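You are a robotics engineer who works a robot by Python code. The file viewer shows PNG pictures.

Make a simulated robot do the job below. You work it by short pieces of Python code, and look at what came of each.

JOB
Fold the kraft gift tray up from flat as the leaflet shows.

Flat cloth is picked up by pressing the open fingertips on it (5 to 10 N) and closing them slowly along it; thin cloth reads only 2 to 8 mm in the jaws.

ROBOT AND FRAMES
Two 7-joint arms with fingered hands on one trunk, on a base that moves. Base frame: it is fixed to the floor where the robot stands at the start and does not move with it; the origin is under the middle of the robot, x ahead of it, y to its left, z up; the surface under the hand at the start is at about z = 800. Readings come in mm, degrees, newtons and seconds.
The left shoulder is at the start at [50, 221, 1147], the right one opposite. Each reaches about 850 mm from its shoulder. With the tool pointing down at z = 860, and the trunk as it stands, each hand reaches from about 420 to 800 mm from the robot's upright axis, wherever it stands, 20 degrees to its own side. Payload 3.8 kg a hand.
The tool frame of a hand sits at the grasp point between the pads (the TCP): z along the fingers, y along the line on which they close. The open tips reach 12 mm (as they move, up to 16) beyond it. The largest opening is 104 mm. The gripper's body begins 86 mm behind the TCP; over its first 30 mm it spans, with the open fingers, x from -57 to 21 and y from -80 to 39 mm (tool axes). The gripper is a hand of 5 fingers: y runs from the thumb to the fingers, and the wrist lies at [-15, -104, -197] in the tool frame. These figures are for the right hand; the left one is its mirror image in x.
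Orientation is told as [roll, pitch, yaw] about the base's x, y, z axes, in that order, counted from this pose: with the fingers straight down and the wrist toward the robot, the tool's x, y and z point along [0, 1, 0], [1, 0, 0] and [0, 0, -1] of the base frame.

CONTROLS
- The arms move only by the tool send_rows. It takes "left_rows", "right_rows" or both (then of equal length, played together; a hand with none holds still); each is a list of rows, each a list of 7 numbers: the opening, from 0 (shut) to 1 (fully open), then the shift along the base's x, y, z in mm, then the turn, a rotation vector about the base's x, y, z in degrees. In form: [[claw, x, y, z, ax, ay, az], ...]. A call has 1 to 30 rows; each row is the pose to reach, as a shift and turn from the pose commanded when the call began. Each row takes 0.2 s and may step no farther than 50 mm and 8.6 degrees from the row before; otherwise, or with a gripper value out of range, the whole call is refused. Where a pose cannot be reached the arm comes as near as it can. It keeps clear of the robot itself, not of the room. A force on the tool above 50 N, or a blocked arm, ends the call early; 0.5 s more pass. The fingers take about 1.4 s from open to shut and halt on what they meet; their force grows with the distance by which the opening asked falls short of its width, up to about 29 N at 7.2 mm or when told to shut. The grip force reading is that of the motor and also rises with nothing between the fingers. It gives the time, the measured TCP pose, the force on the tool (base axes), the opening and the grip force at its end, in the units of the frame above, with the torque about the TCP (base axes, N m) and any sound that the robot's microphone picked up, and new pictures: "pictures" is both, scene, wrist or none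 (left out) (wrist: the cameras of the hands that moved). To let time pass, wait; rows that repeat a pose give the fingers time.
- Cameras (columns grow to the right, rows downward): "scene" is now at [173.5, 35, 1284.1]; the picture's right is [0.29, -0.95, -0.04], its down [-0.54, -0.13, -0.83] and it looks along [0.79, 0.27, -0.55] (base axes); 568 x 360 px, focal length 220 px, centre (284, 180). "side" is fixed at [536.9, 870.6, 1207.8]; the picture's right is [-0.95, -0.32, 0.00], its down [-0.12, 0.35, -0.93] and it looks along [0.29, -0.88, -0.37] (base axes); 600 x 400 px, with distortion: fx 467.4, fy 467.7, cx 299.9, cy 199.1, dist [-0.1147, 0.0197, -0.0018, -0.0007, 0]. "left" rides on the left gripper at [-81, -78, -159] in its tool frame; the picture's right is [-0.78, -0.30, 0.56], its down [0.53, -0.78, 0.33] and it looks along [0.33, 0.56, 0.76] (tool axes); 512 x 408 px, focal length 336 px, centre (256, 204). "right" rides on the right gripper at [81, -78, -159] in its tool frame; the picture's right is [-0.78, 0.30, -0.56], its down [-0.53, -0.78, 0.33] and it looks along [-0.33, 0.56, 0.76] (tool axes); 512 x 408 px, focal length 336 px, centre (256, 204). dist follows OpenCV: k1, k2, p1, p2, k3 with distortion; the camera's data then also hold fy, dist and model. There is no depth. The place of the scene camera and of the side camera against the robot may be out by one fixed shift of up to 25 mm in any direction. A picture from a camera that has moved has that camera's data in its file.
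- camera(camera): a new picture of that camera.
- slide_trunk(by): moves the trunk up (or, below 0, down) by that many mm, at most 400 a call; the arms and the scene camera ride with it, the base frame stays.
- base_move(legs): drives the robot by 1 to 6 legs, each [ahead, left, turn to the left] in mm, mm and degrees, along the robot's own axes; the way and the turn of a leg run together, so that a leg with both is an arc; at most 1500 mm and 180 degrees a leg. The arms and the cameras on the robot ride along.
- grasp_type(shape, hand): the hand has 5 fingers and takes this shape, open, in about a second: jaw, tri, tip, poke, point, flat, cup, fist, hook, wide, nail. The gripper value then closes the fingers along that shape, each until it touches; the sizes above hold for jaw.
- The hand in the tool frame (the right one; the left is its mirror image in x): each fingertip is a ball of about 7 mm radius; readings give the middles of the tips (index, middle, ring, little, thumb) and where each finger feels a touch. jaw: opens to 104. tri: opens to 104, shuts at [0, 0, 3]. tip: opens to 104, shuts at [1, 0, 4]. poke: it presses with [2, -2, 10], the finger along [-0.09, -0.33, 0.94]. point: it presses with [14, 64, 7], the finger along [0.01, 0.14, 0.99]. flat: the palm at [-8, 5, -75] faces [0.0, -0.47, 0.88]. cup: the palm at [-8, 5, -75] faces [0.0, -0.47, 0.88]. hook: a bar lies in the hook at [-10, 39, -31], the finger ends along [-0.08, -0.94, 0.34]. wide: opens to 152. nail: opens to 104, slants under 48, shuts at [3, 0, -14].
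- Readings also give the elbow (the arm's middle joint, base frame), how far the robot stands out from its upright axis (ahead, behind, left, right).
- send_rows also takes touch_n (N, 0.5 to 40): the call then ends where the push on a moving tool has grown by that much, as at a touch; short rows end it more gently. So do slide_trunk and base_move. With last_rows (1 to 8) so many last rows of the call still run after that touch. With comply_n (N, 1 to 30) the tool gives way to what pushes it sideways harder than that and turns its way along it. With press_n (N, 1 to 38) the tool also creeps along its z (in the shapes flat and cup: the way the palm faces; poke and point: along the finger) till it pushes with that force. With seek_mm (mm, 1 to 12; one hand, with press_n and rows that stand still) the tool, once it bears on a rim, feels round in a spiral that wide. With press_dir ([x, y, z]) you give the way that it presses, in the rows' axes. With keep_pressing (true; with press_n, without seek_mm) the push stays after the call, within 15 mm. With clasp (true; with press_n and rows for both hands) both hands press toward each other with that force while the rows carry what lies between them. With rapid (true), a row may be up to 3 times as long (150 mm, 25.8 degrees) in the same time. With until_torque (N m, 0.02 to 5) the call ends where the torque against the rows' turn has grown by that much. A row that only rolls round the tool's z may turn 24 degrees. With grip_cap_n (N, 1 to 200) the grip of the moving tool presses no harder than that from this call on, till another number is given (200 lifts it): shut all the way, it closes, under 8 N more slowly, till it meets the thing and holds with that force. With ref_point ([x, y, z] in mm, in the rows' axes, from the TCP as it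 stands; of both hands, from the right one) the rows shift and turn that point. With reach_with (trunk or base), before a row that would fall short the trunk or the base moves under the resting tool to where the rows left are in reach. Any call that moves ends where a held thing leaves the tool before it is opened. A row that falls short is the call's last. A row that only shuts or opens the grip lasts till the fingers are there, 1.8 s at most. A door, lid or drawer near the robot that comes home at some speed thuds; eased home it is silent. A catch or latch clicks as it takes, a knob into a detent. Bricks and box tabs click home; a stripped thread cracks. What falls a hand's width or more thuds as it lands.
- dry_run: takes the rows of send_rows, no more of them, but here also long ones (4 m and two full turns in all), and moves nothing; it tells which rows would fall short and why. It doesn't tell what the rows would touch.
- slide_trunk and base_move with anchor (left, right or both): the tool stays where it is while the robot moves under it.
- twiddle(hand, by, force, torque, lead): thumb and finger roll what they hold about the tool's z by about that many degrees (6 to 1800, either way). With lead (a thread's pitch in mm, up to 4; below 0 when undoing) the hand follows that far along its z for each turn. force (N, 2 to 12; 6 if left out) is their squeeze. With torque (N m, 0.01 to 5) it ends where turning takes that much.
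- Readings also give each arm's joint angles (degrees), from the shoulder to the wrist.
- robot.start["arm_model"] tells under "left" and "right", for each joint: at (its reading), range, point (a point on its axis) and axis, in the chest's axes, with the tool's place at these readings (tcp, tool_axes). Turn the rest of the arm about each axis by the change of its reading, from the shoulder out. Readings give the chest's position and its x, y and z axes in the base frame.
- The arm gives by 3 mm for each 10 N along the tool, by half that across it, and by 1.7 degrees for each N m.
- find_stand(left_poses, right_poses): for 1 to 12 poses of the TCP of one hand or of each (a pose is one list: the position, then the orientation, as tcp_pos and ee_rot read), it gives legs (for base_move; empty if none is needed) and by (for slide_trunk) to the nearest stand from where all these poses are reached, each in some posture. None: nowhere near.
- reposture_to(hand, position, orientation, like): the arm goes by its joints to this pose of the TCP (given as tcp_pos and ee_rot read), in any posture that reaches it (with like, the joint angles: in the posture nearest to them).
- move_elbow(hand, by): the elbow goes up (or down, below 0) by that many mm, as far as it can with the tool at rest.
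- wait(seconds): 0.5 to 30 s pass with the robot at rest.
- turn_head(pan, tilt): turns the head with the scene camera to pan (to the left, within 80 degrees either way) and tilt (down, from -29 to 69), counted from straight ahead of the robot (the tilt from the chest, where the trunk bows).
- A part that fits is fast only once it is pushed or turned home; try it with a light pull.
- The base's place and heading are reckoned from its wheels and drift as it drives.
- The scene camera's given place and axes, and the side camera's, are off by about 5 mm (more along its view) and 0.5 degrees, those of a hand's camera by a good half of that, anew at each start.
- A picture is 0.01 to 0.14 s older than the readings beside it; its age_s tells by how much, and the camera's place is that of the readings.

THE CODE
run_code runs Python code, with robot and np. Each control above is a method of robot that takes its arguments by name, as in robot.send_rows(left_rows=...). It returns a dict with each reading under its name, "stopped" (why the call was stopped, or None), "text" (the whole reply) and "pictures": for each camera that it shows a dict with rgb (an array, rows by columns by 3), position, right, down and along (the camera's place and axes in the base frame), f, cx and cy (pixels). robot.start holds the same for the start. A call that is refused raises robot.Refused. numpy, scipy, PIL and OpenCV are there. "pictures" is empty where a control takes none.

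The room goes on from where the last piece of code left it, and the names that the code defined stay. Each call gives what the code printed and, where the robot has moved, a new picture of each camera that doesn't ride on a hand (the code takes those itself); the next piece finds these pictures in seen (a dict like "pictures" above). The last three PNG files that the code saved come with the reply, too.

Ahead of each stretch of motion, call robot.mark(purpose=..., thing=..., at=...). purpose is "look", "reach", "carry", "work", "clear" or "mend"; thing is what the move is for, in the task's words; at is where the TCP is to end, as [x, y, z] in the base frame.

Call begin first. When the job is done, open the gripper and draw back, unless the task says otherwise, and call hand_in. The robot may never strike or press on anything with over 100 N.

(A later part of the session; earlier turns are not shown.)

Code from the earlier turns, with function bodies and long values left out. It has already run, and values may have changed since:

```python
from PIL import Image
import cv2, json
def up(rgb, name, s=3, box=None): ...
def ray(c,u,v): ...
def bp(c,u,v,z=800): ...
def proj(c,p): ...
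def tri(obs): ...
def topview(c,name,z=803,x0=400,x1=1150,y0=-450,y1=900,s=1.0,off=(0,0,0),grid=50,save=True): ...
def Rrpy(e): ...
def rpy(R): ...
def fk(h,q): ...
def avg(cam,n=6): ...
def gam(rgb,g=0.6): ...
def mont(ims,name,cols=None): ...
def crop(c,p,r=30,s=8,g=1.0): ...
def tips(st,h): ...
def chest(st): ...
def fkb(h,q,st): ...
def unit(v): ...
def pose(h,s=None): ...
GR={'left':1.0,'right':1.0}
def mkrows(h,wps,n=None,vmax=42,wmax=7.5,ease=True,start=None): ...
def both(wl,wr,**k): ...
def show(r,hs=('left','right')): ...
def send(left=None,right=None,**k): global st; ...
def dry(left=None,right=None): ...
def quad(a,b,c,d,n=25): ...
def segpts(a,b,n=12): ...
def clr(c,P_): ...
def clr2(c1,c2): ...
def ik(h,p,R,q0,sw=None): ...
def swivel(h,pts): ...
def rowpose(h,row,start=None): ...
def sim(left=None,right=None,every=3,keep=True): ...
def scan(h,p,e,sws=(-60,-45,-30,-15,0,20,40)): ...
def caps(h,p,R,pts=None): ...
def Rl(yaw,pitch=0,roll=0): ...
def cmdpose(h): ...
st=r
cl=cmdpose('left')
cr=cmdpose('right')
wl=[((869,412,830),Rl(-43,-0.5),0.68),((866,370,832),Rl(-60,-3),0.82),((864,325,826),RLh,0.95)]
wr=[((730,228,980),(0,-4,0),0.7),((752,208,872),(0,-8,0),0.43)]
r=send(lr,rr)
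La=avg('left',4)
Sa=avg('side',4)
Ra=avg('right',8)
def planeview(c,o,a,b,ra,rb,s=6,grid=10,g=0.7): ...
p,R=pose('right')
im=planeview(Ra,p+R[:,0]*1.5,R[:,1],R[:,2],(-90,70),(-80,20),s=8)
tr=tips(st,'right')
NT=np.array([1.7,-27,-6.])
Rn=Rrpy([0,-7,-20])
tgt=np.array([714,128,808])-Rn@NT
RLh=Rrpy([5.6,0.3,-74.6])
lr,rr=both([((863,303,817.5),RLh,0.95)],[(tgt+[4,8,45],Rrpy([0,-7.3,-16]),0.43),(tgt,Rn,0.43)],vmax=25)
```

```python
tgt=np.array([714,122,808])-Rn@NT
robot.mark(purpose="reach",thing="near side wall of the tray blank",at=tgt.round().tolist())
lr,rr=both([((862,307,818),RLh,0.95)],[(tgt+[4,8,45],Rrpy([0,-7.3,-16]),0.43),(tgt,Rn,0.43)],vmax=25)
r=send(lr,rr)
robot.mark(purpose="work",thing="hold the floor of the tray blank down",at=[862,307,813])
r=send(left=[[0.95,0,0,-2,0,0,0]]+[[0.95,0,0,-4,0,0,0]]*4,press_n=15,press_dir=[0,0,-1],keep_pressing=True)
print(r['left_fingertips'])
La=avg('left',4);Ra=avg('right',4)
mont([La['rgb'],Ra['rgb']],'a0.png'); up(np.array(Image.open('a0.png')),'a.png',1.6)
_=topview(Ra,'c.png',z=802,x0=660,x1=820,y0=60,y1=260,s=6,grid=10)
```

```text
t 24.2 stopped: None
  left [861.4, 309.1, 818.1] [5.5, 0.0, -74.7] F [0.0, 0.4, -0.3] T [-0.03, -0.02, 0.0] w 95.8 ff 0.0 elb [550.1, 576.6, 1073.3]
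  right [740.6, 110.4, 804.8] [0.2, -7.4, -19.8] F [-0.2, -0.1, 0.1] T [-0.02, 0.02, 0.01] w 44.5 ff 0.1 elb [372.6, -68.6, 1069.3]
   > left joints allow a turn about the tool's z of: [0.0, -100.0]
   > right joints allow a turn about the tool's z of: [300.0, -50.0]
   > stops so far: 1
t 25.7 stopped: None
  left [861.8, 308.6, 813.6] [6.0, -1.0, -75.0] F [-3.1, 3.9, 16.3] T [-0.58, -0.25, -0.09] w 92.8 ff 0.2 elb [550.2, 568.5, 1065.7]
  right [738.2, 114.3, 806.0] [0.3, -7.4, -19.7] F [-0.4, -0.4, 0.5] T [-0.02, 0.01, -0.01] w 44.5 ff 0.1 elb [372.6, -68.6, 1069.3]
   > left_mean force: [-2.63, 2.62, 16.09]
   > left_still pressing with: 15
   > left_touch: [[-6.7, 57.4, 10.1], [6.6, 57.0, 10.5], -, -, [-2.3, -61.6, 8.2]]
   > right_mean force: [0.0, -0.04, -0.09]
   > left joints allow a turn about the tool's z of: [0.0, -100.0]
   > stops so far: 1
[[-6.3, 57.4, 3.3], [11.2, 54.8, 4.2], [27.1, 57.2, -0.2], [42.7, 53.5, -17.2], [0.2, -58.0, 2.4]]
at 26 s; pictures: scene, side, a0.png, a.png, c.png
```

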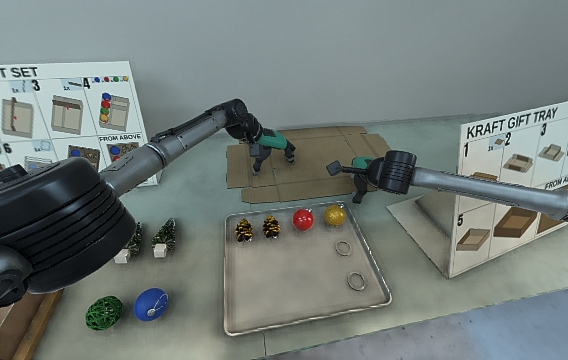

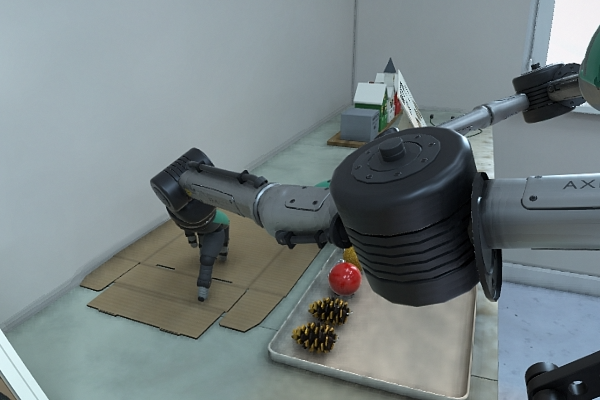

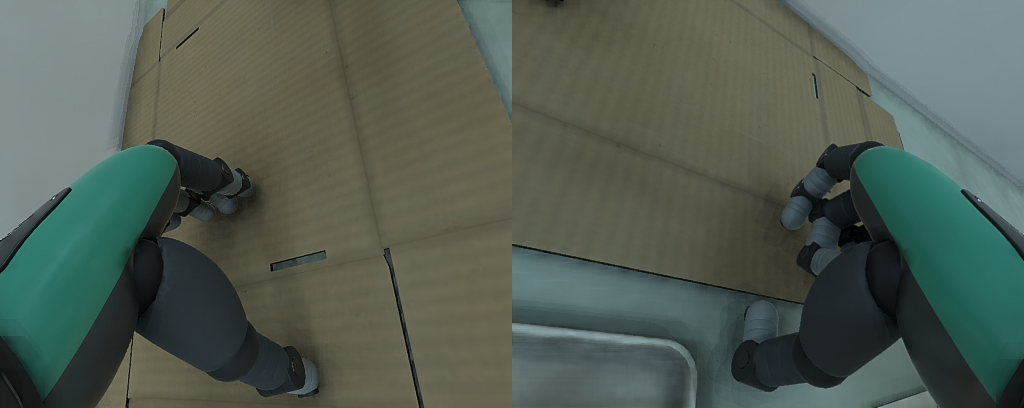

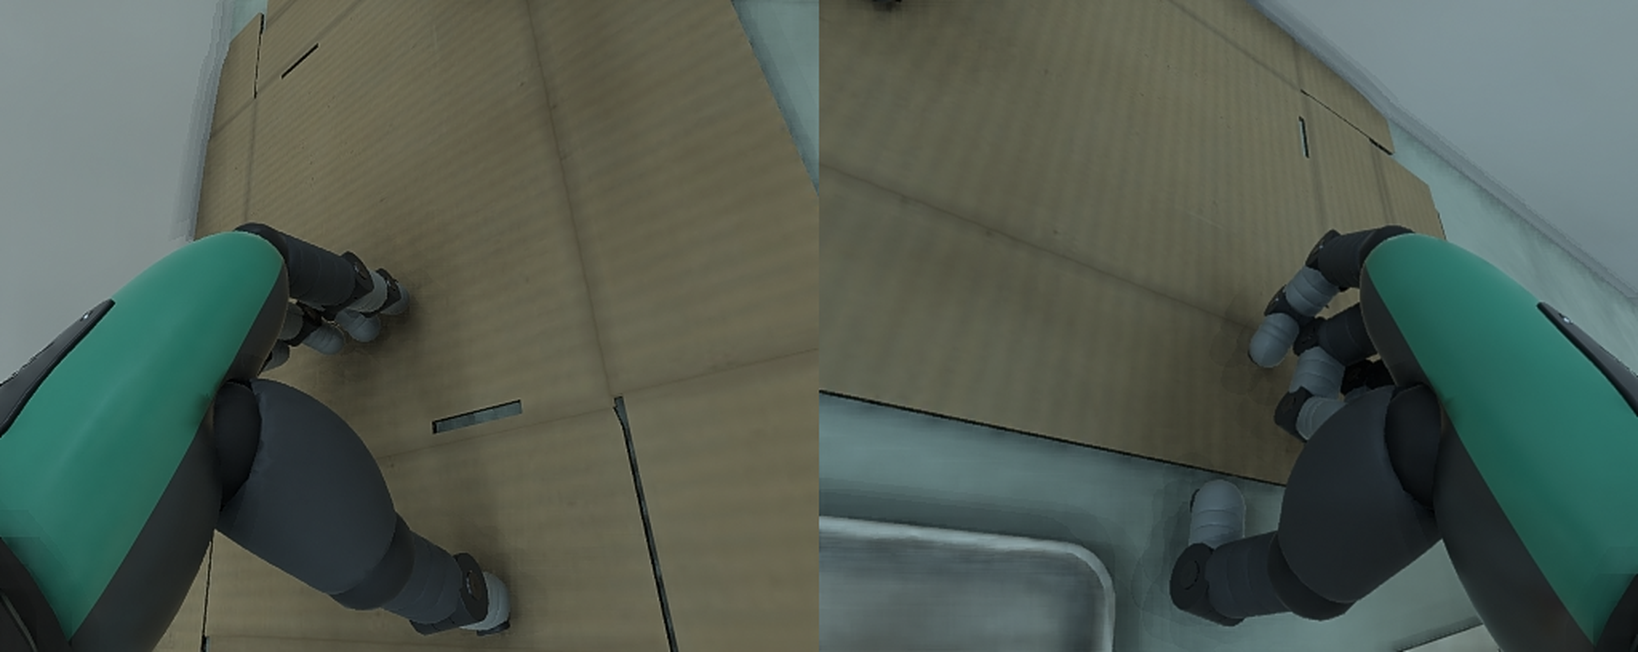

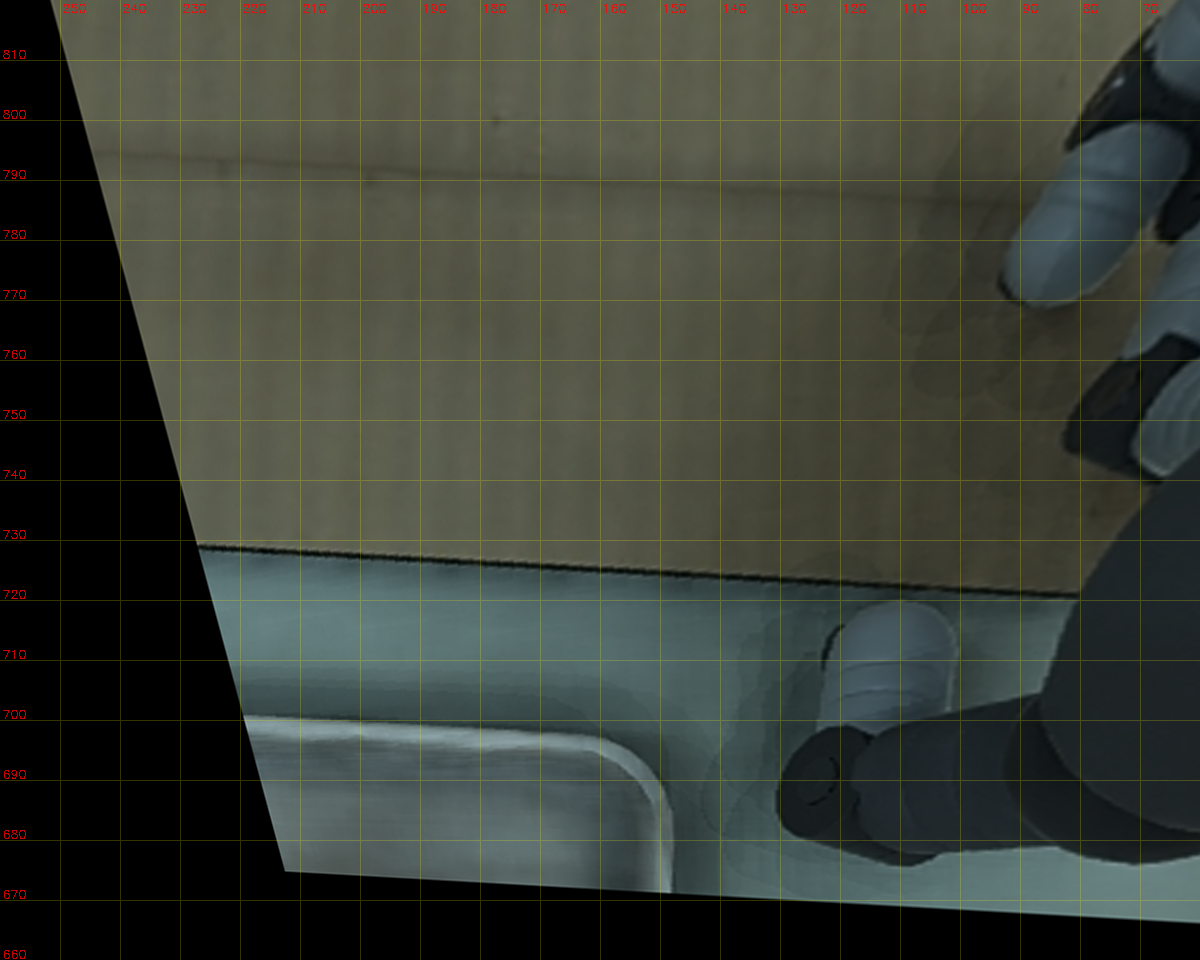

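```python
robot.mark(purpose="work",thing="near side wall: nail under its edge",at=[751,113,797])
g=0.43
r=send(right=[[g,1.5,0,-2.5,0,0,0],[g,3,0,-5,0,0,0]]+[[g,4,0,-z,0,0,0] for z in (6.5,8,9,10,11,12,13)],touch_n=2)
print(r['right_fingertips'][4],r['right_fingertips'][0],tips(r,'right')[[4,0]])
```

```text
t 27.9 stopped: stopped in row 8 (right hand): the force on the tool changed by as much as was asked; the commanded pose now lies on the row's line, as far along as the tool got
  left [861.8, 308.7, 813.6] [5.8, -0.5, -74.9] F [-1.2, 3.2, 13.8] T [-0.31, -0.15, 0.01] w 92.8 ff 0.1 elb [550.7, 567.1, 1069.5]
  right [742.5, 111.8, 796.6] [0.3, -7.4, -19.7] F [0.3, 0.2, 1.6] T [0.02, 0.01, 0.01] w 44.4 ff 0.1 elb [373.9, -64.5, 1065.8]
   > left_still pressing with: 15
   > left_touch: [[-5.5, 57.1, 9.6], [7.2, 62.0, 11.4], -, -, [-3.4, -60.3, 8.5]]
   > right_touch: [-, -, -, -, [-2.6, -33.1, -6.4]]
   > right joints allow a turn about the tool's z of: [310.0, -50.0]
   > stops so far: 1
   > stopped in row 8 (right hand): the force on the tool changed by as much as was asked; the commanded pose now lies on the row's line, as far along as the tool got
[0.6, -30.5, -15.0] [1.3, 29.8, -13.6] [[712.4 123.1 807.5]
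 [769.1 103.6 813.9]]
at 28 s; pictures: scene, side
```

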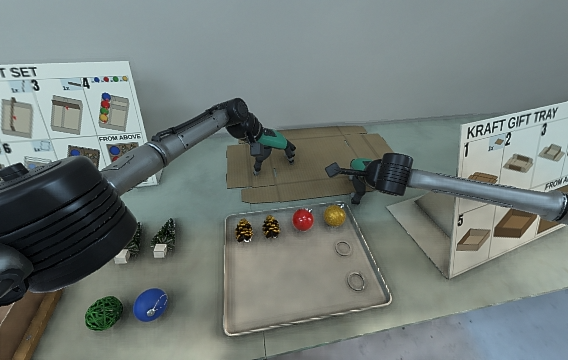

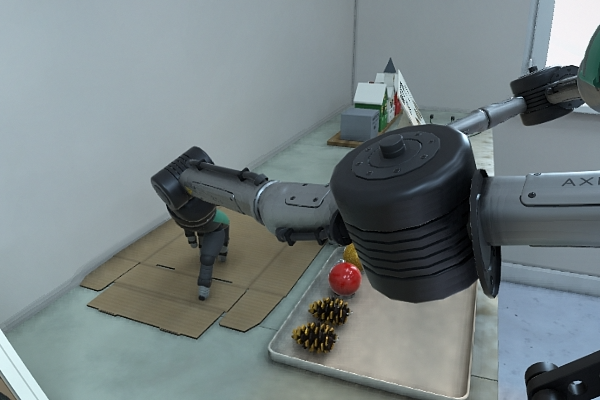

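```python
def info(r,h='right',k=4):
    p,R=pose(h,r); t=r.get(h+'_touch'); print('  tip',tips(r,h)[k],'tool',r[h+'_fingertips'][k],'touch',t)
    if t is not None and not isinstance(t,str):
        for i,x in enumerate(t):
            if x is not None and not isinstance(x,str): print('  touch',i,p+R@np.array(x,float),'rel',R@(np.array(x,float)-np.array(r[h+'_fingertips'][i])))
r=send(right=[[g,d,-0.05*d,0,0,0,0] for d in (1.5,3.5,5.5,7.5,9,10.5,12,12,12)],press_n=3,press_dir=[0,0,-1])
info(r)
Ra=avg('right',4)
up(gam(Ra['rgb'],.7),'a.png',8,(190,260,320,370))
```

```text
t 30.1 stopped: None
  left [864.1, 306.6, 812.9] [6.0, -0.8, -74.6] F [2.9, 0.1, 13.5] T [-0.3, -0.14, 0.14] w 90.4 ff 0.0 elb [549.0, 565.6, 1066.3]
  right [752.7, 110.5, 797.4] [0.2, -7.1, -19.9] F [-9.5, -0.9, 3.0] T [0.02, 0.06, 0.12] w 45.5 ff 0.0 elb [382.5, -62.1, 1057.7]
   > left_mean force: [2.47, 0.04, 13.89]
   > left_still pressing with: 15
   > left_touch: [-, [7.1, 59.1, 10.6], -, -, [-4.3, -61.6, 8.9]]
   > right_mean force: [-7.84, -0.77, 3.0]
   > right_touch: [-, -, -, -, [4.2, -28.4, -5.6]]
   > right joints allow a turn about the tool's z of: [310.0, -40.0]
   > stops so far: 1
  tip [722.6 121.5 808.9] tool [0.1, -30.4, -15.4] touch [None, None, None, None, [4.2, -28.4, -5.6]]
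  touch 4 [727.  124.3 799.5] rel [ 4.4  2.8 -9.5]
at 30 s; pictures: scene, side, a.png
```

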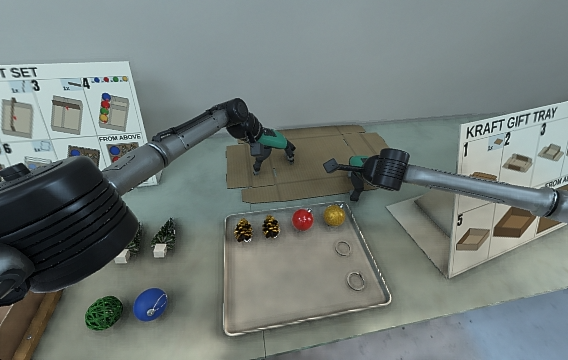

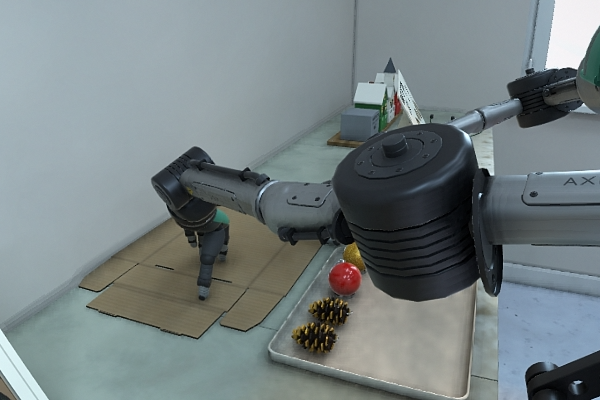

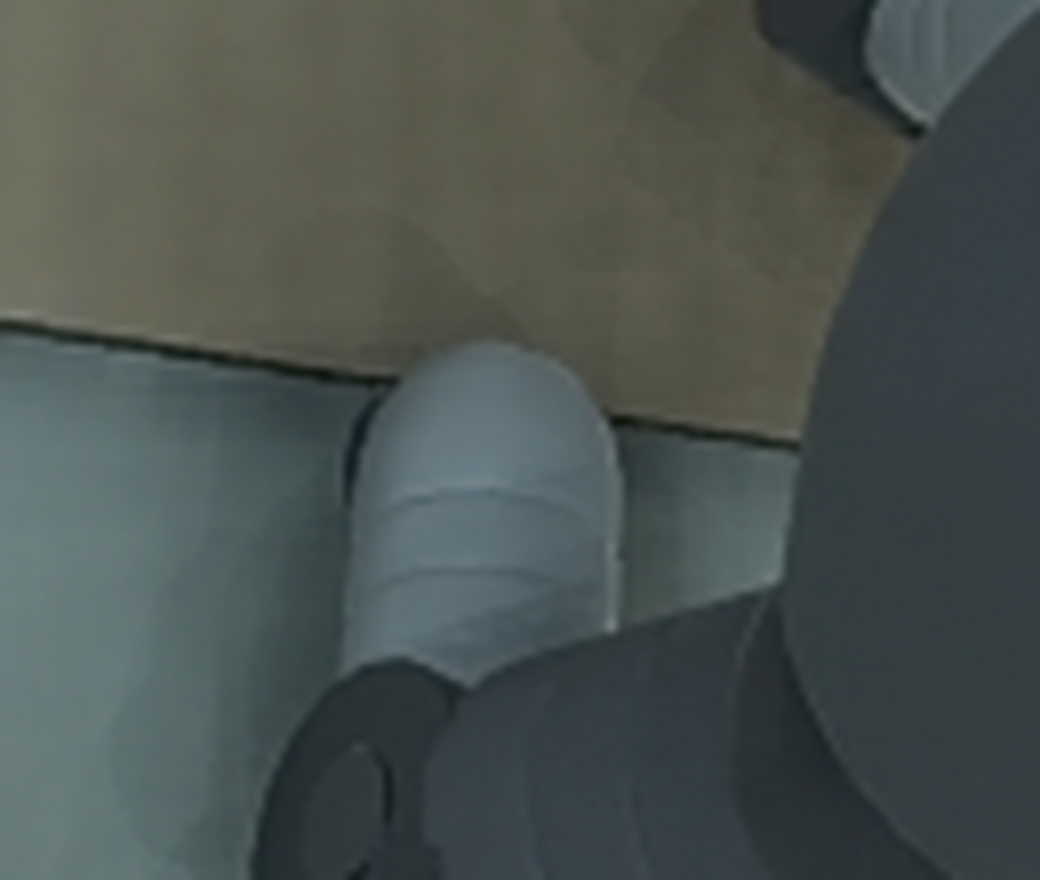

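```python
def arc(th0,th1,n,rad,u,g):
    rows=[]
    for th in np.linspace(th0,th1,n+1)[1:]:
        a=np.radians(th);a0=np.radians(th0)
        d=np.array(u)*rad*(np.cos(a0)-np.cos(a))+np.array([0,0,rad*(np.sin(a)-np.sin(a0))])
        rows.append([g,*d.round(2),0,0,0])
    return rows
U=unit([1,-0.045,0])
def pd(th,u): return (np.array(u)*np.cos(np.radians(th))+np.array([0,0,-np.sin(np.radians(th))])).round(3).tolist()
robot.mark(purpose="work",thing="fold the near side wall up",at=[757,110,819])
r=send(right=arc(0,22,7,62.5,U,g),press_n=7,press_dir=pd(10,U))
info(r)
Ra=avg('right',3);La=avg('left',3)
mont([La['rgb'],Ra['rgb']],'a0.png'); up(np.array(Image.open('a0.png')),'a.png',1.6)
```

```text
t 32.3 stopped: None
  left [864.6, 306.2, 812.7] [5.9, -0.9, -74.6] F [1.5, 0.2, 14.1] T [-0.35, -0.14, 0.11] w 90.3 ff 0.0 elb [547.3, 569.0, 1069.7]
  right [761.8, 111.2, 820.9] [0.3, -7.5, -20.1] F [0.1, -0.4, 0.1] T [-0.02, 0.0, 0.04] w 45.0 ff 0.0 elb [383.2, -62.1, 1067.7]
   > left_still pressing with: 15
   > left_touch: [-, [6.3, 58.1, 11.5], -, -, [-4.5, -62.6, 8.6]]
   > right joints allow a turn about the tool's z of: [300.0, -40.0]
   > stops so far: 1
  tip [732.8 123.1 832. ] tool [1.3, -29.6, -15.1] touch None
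at 33 s; pictures: scene, side, a0.png, a.png
```

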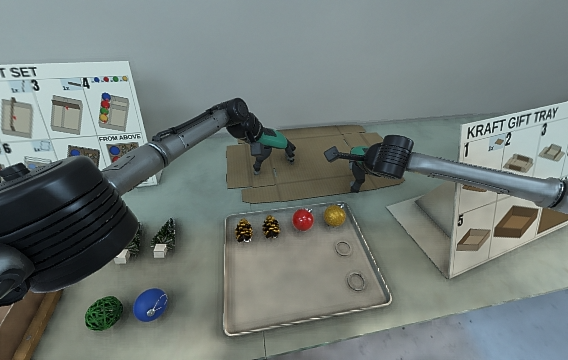

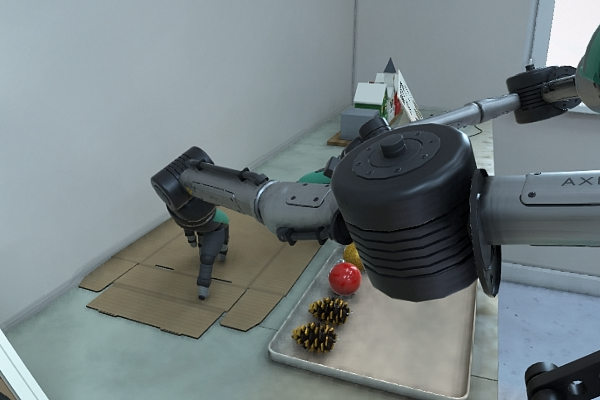

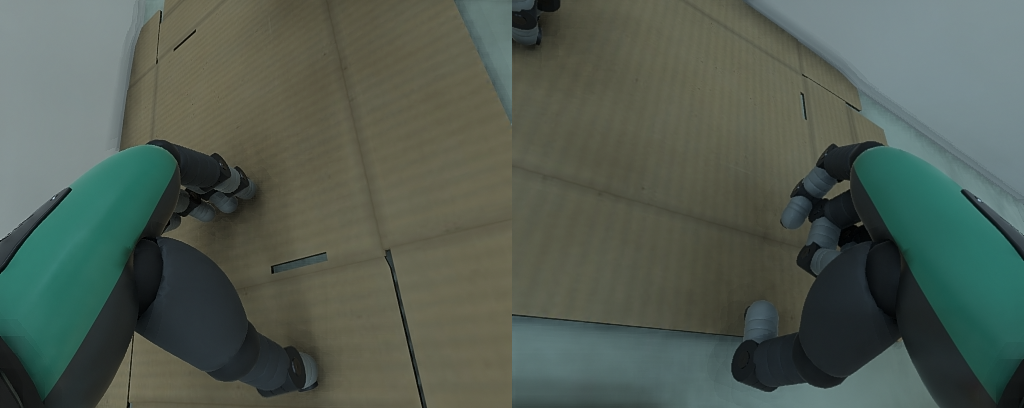

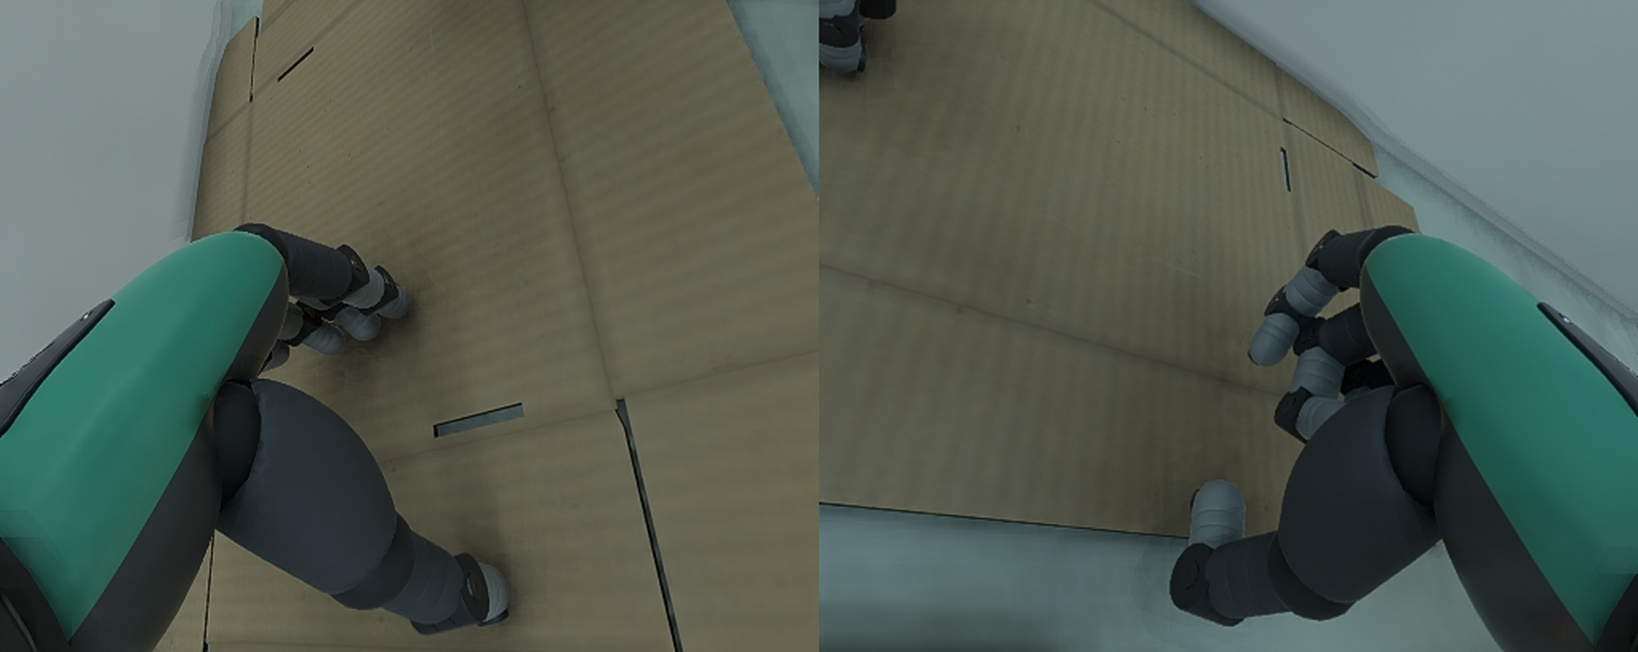

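```python
Ra=avg('right',6);Sb=avg('side',6);Cb=avg('scene',6)
_=topview(Ra,'a.png',z=802,x0=680,x1=1080,y0=-130,y1=300,s=3,grid=10)
def cr(c,box,s): return np.array(Image.fromarray(c['rgb']).crop(box).resize(((box[2]-box[0])*s,(box[3]-box[1])*s),Image.LANCZOS))
mont([cr(Sa,(190,260,310,345),7),cr(Sb,(190,260,310,345),7),cr(Sa,(70,220,190,305),7),cr(Sb,(70,220,190,305),7)],'b.png',2)
up(Cb['rgb'],'c.png',6,(215,110,425,225))
```

```text
at 36 s; pictures: a.png, b.png, c.png
```

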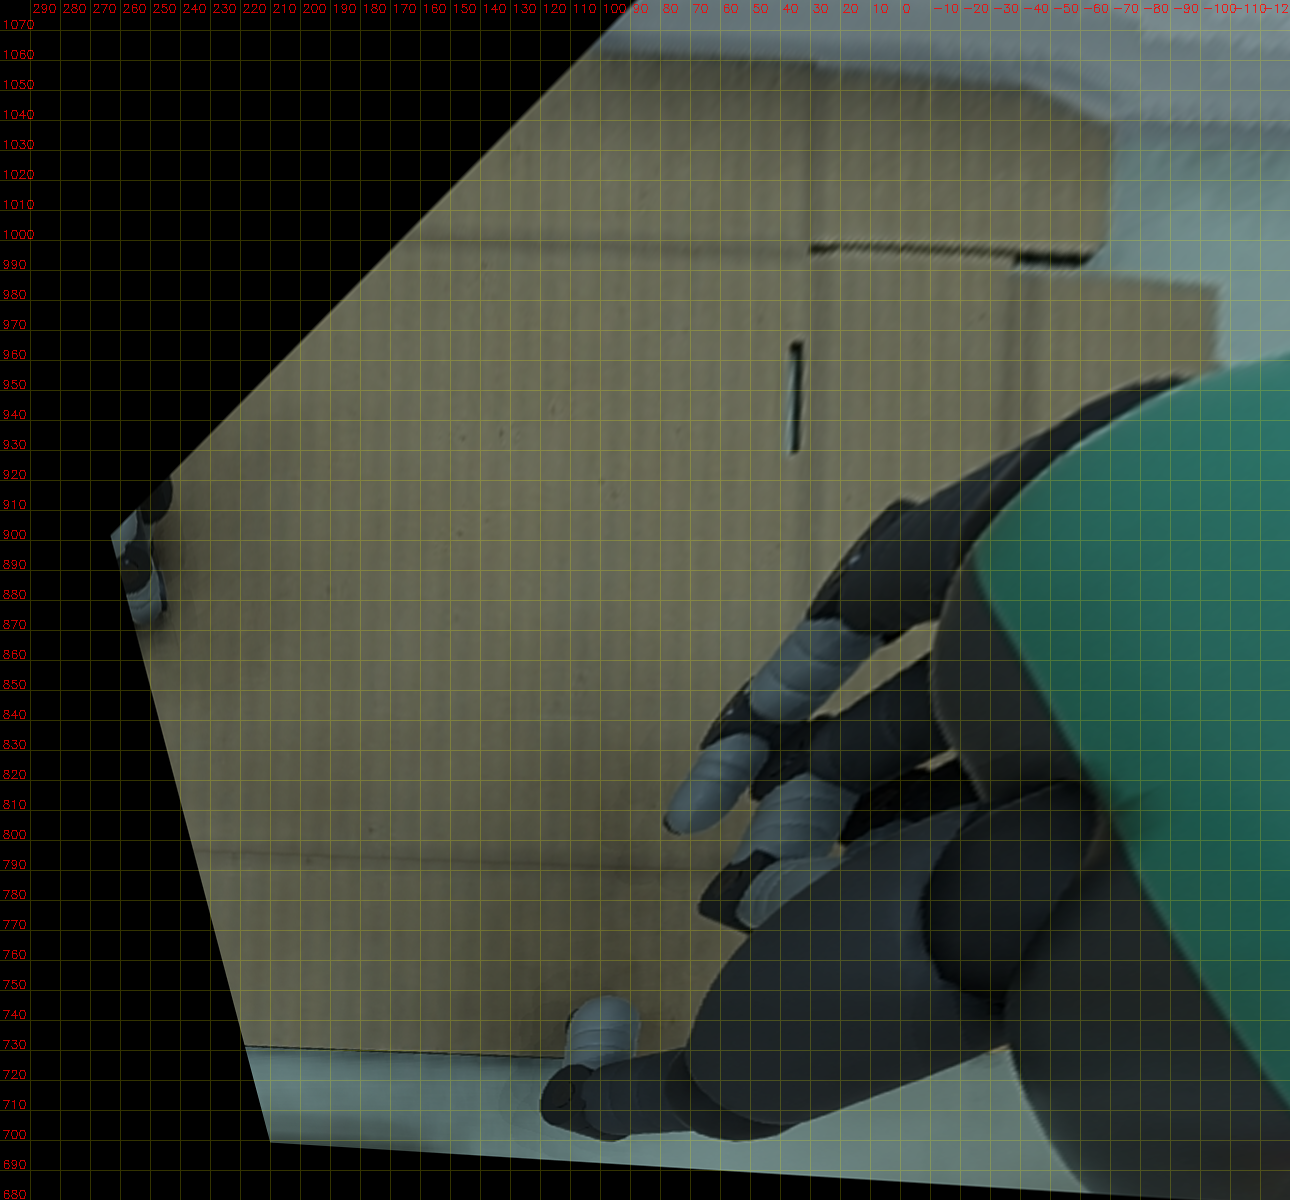

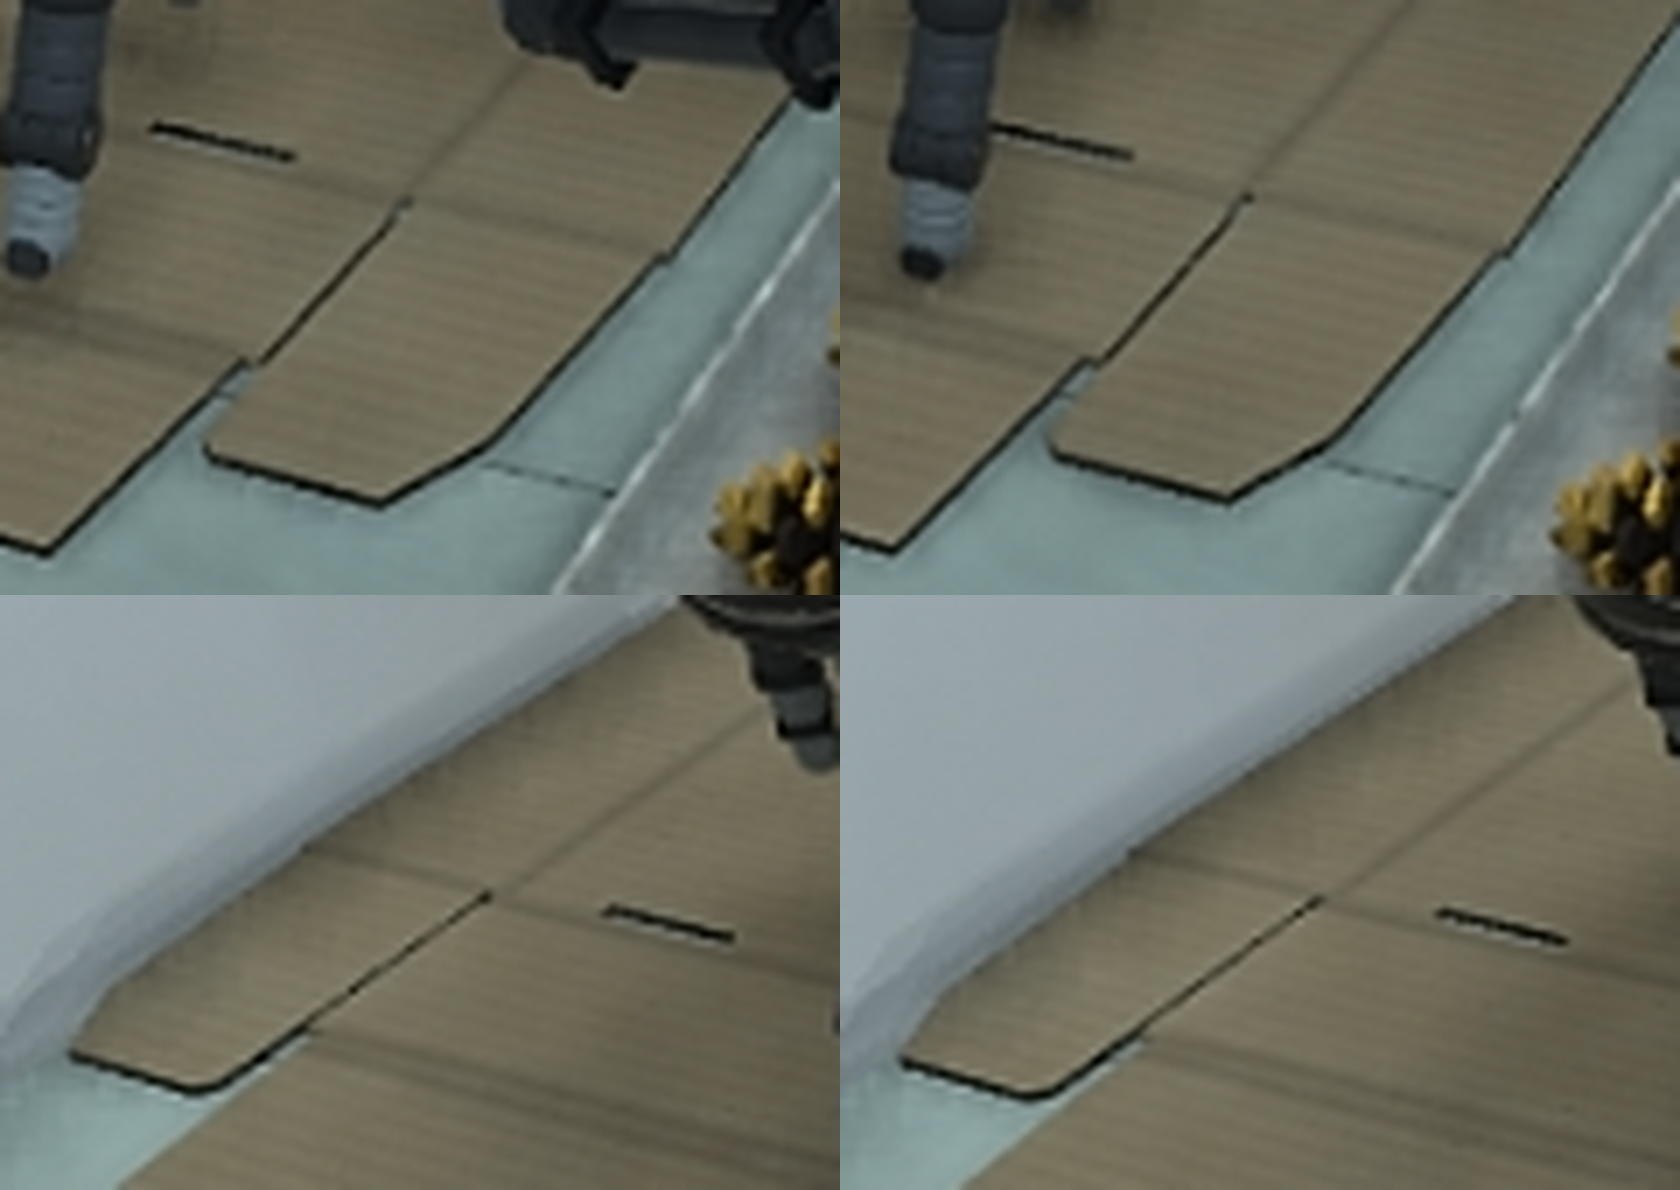

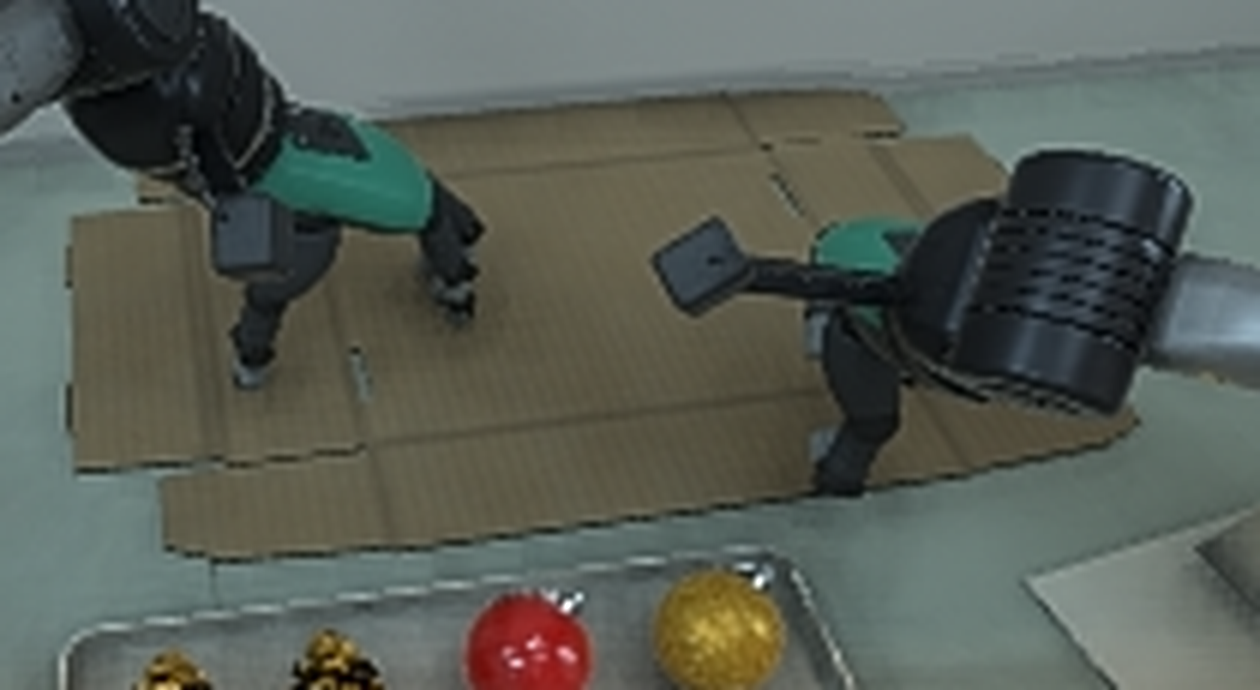

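```python
robot.mark(purpose="mend",thing="hold the floor of the tray blank harder",at=[864,306,812])
r=send(left=[[0.95,0,0,0,0,0,0]]*3,press_n=24,press_dir=[0,0,-1],keep_pressing=True)
NT=np.array([1.0,-28,-5.5]); Rn=Rrpy([0,-7,-8])
tgt=np.array([720.5,121,802])-Rn@NT; print(tgt)
scan('right',tgt.round(),(0,-7,-8)); scan('right',(tgt+[20,0,40]).round(),(0,-7,-8))
robot.mark(purpose="mend",thing="near side wall: nail under its edge",at=tgt.round().tolist())
cr_=cmdpose('right')
rr=mkrows('right',[(tgt+[1,-1,14],Rrpy([0,-7,-11]),g),(tgt,Rn,g)],vmax=12,wmax=4,start=cr_)
r=send(right=rr); info(r)
r=send(right=[[g,0,0,-z,0,0,0] for z in (1,2,3,4,5,6,7)],touch_n=2.5); info(r)
Ra=avg('right',3)
up(gam(Ra['rgb'],.7),'a.png',8,(190,260,320,370))
```

```text
t 36.8 stopped: None
  left [864.1, 306.3, 812.5] [6.2, -0.7, -74.8] F [-1.0, 1.0, 24.5] T [-0.2, -0.14, 0.09] w 90.3 ff 0.0 elb [549.5, 561.3, 1069.8]
  right [760.3, 111.2, 820.2] [0.3, -7.5, -20.1] F [0.1, 0.2, -0.3] T [0.03, 0.04, 0.01] w 45.0 ff 0.1 elb [383.2, -62.1, 1067.7]
   > left_mean force: [-0.54, 1.66, 21.7]
   > left_still pressing with: 24
   > left_touch: [[-6.2, 56.8, 9.9], [6.8, 57.7, 10.8], -, -, [-4.0, -60.6, 8.3]]
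   > right_mean force: [0.16, -0.04, 0.01]
   > left joints allow a turn about the tool's z of: [0.0, -100.0]
   > stops so far: 1
[748.5 116.  800. ]
right [749. 116. 800.] (0, -7, -8) -60:42 -45:35 -30:25 -15:20 0:17 20:18 40:20 [  26.   65.  -37.  114. -154.   57. -123.]
right [769. 116. 840.] (0, -7, -8) -60:39 -45:30 -30:21 -15:17 0:16 20:18 40:20 [  36.   66.  -40.  113. -148.   60. -125.]
t 39.3 stopped: None
  left [864.1, 306.4, 812.8] [6.3, -1.2, -74.9] F [-1.9, 3.3, 24.0] T [-0.35, -0.19, 0.01] w 89.8 ff 0.0 elb [546.9, 563.9, 1067.5]
  right [748.9, 118.6, 799.3] [-0.2, -6.9, -8.1] F [-0.5, -0.2, -0.1] T [0.01, -0.02, -0.01] w 45.0 ff 0.0 elb [367.1, -65.9, 1073.9]
   > left_still pressing with: 24
   > left_touch: [-, [7.0, 57.0, 11.8], -, -, [-4.5, -61.8, 8.9]]
   > right joints allow a turn about the tool's z of: [320.0, -30.0]
   > stops so far: 1
  tip [718.2 124.3 810.7] tool [1.3, -29.6, -15.1] touch None
t 40.9 stopped: stopped in row 5 (right hand): the force on the tool changed by as much as was asked; the commanded pose now lies on the row's line, as far along as the tool got
  left [863.7, 307.4, 813.1] [6.2, -0.7, -74.7] F [-0.4, 3.7, 23.6] T [-0.23, -0.18, 0.06] w 88.1 ff 0.0 elb [545.9, 566.9, 1067.5]
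  right [748.4, 117.1, 797.4] [-0.2, -6.9, -8.1] F [0.3, -0.1, -0.1] T [0.0, 0.01, -0.01] w 45.0 ff 0.1 elb [367.1, -65.9, 1073.9]
   > left_still pressing with: 24
   > left_touch: [-, [6.2, 58.6, 10.8], -, -, [-3.4, -60.6, 8.5]]
   > right joints allow a turn about the tool's z of: [320.0, -30.0]
   > stops so far: 1
   > stopped in row 5 (right hand): the force on the tool changed by as much as was asked; the commanded pose now lies on the row's line, as far along as the tool got
  tip [717.7 122.8 808.8] tool [1.3, -29.6, -15.1] touch None
at 41 s; pictures: scene, side, a.png
```

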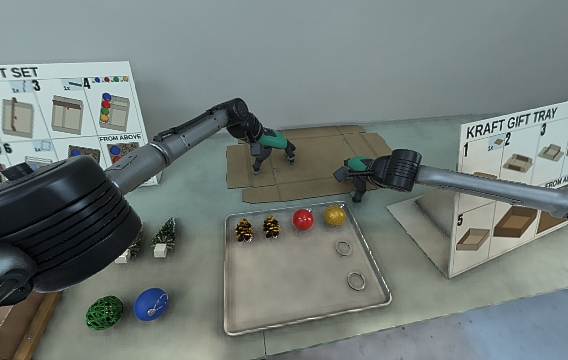

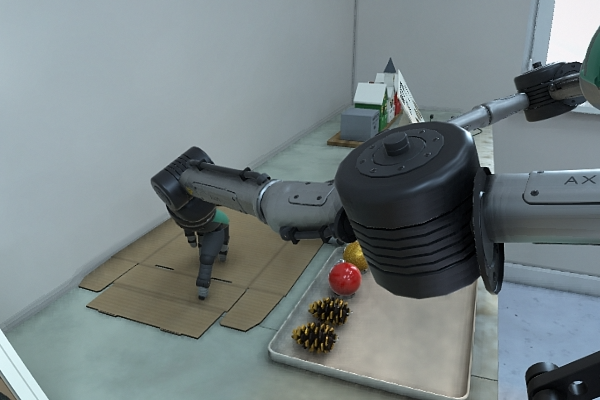

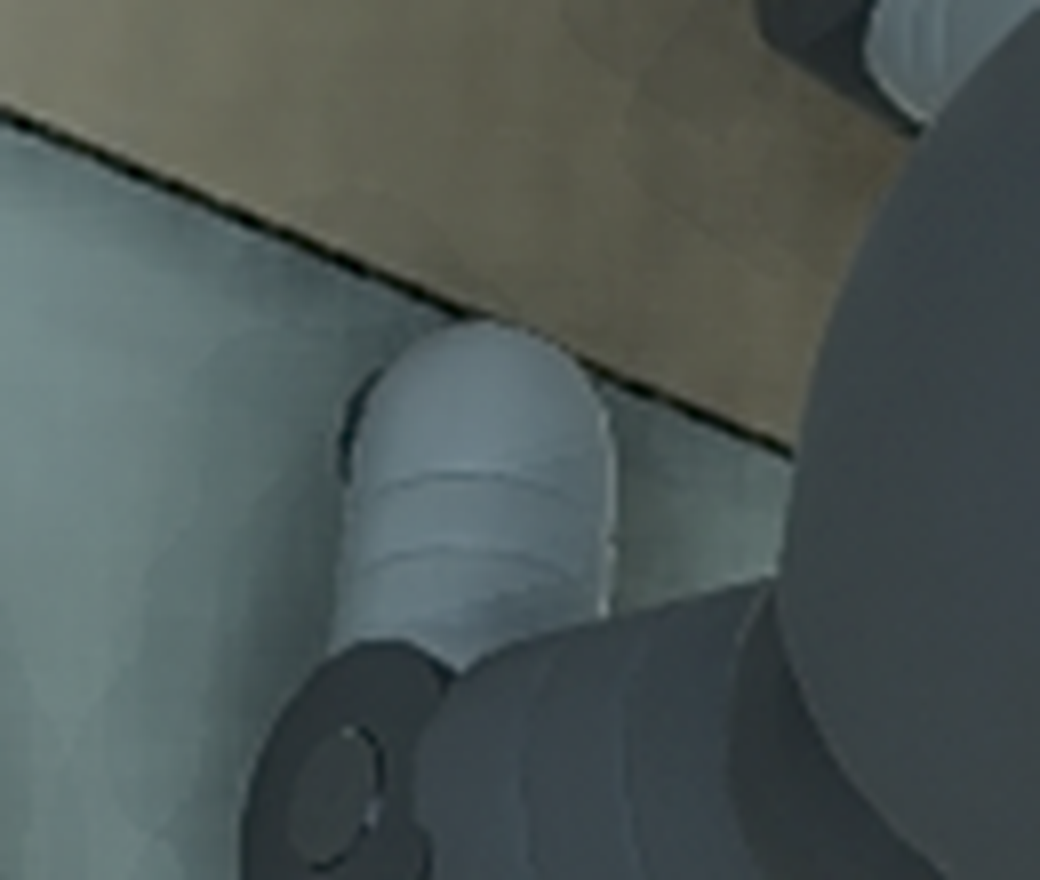

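```python
r=send(right=[[g,d,-0.04*d,0,0,0,0] for d in (0,0.5,2,4,5.5,7,8,8,8)],press_n=4,press_dir=[0,0,-1]); info(r)
print(cmdpose('right')[0])
Ra=avg('right',3)
up(gam(Ra['rgb'],.7),'a.png',8,(190,260,320,370))
```

```text
t 45.4 stopped: None
  left [861.8, 307.9, 812.6] [6.2, -0.9, -75.0] F [0.8, 3.2, 24.1] T [-0.21, -0.18, -0.08] w 88.4 ff 0.1 elb [549.9, 563.1, 1067.6]
  right [754.2, 117.3, 796.6] [-0.2, -6.8, -8.0] F [-2.9, -0.7, 3.2] T [0.0, 0.07, 0.04] w 45.5 ff 0.2 elb [371.8, -64.4, 1067.7]
   > left_mean force: [0.04, 3.31, 22.99]
   > left_still pressing with: 24
   > left_touch: [-, [6.5, 59.1, 12.3], -, -, [-3.7, -60.9, 8.0]]
   > right_mean force: [-2.85, -0.31, 4.21]
   > right_touch: [-, -, -, -, [1.3, -29.8, -7.6]]
   > right joints allow a turn about the tool's z of: [320.0, -30.0]
   > stops so far: 1
  tip [721.8 122.6 808.2] tool [0.7, -31.2, -15.4] touch [None, None, None, None, [1.3, -29.8, -7.6]]
  touch 4 [724.2 122.9 800.6] rel [ 2.4  0.2 -7.6]
[756.3 115.7 794.7]
at 46 s; pictures: scene, side, a.png
```

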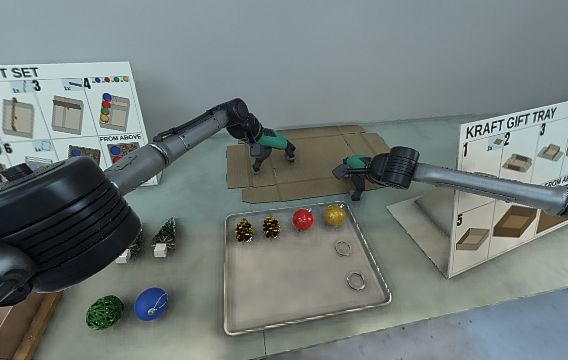

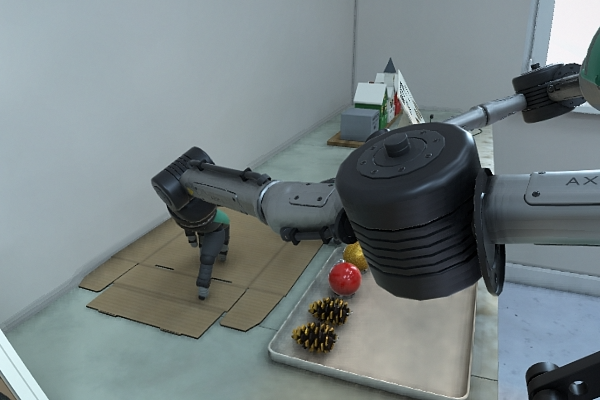

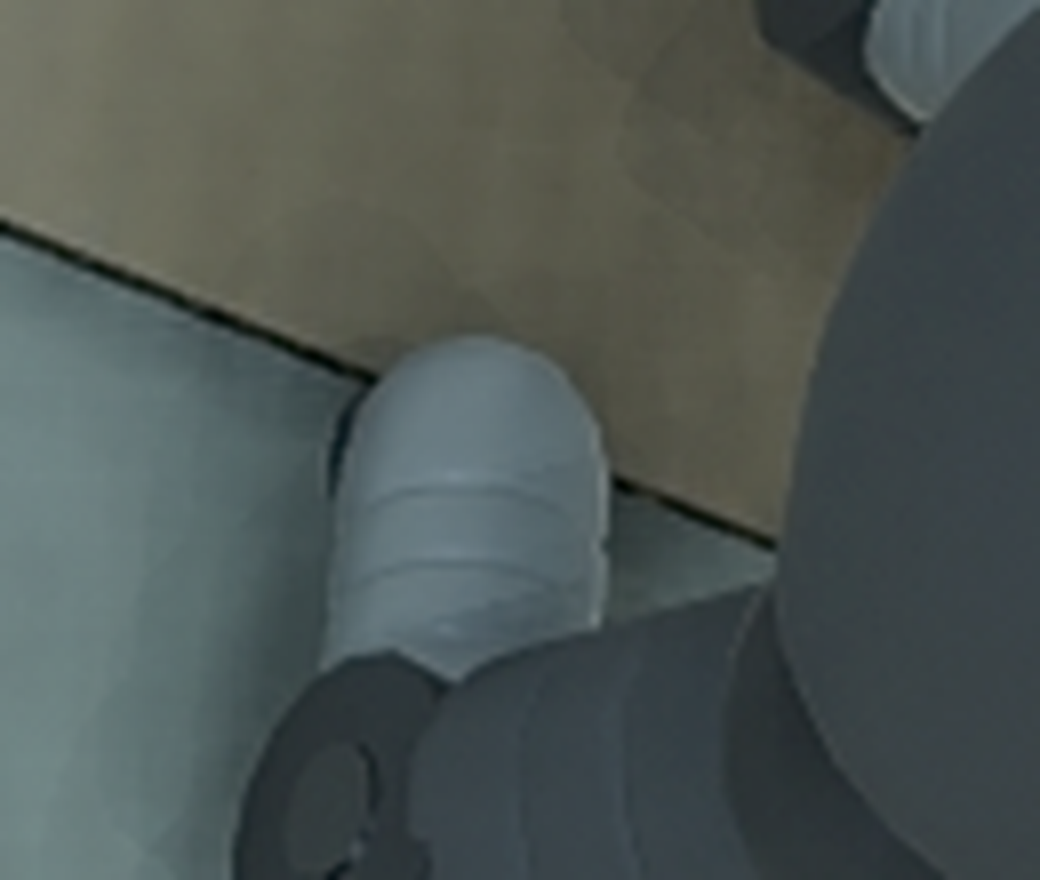

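```python
def step(h,d,n=2,**k):
    global st
    r=robot.send_rows(**{h+'_rows':[[GR[h],*d,0,0,0]]*n},**k); st=r
    p,R=pose(h); t=r.get(h+'_touch')
    F=r.get(h+'_mean force',r[h+'_force'])
    print(np.round(d,1),'->',p,'F',F,'touch',t,'other',r[('left' if h=='right' else 'right')+'_force'],r['stopped'] or '', [l for l in r['text'].split('\n') if 'sound' in l or 'heard' in l])
    return r,np.array(F)
robot.mark(purpose="work",thing="fold the near side wall up",at=[760,117,819])
for i in range(3):
    r,F=step('right',[1.5,0,0],n=3)
    if F[0]<-8.5: break
Ra=avg('right',3)
up(gam(Ra['rgb'],.7),'a.png',8,(190,260,320,370))
```

```text
[1.5 0.  0. ] -> [755.  116.8 796.4] F [-6.02, -0.16, 5.54] touch [None, None, None, None, [1.6, -29.2, -8.6]] other [0.9, 3.4, 23.2]  []
[1.5 0.  0. ] -> [755.2 116.9 796.2] F [-10.38, -1.06, 6.25] touch [None, None, None, None, [2.5, -28.1, -7.4]] other [2.4, 2.9, 23.1]  []
at 47 s; pictures: scene, side, a.png
```

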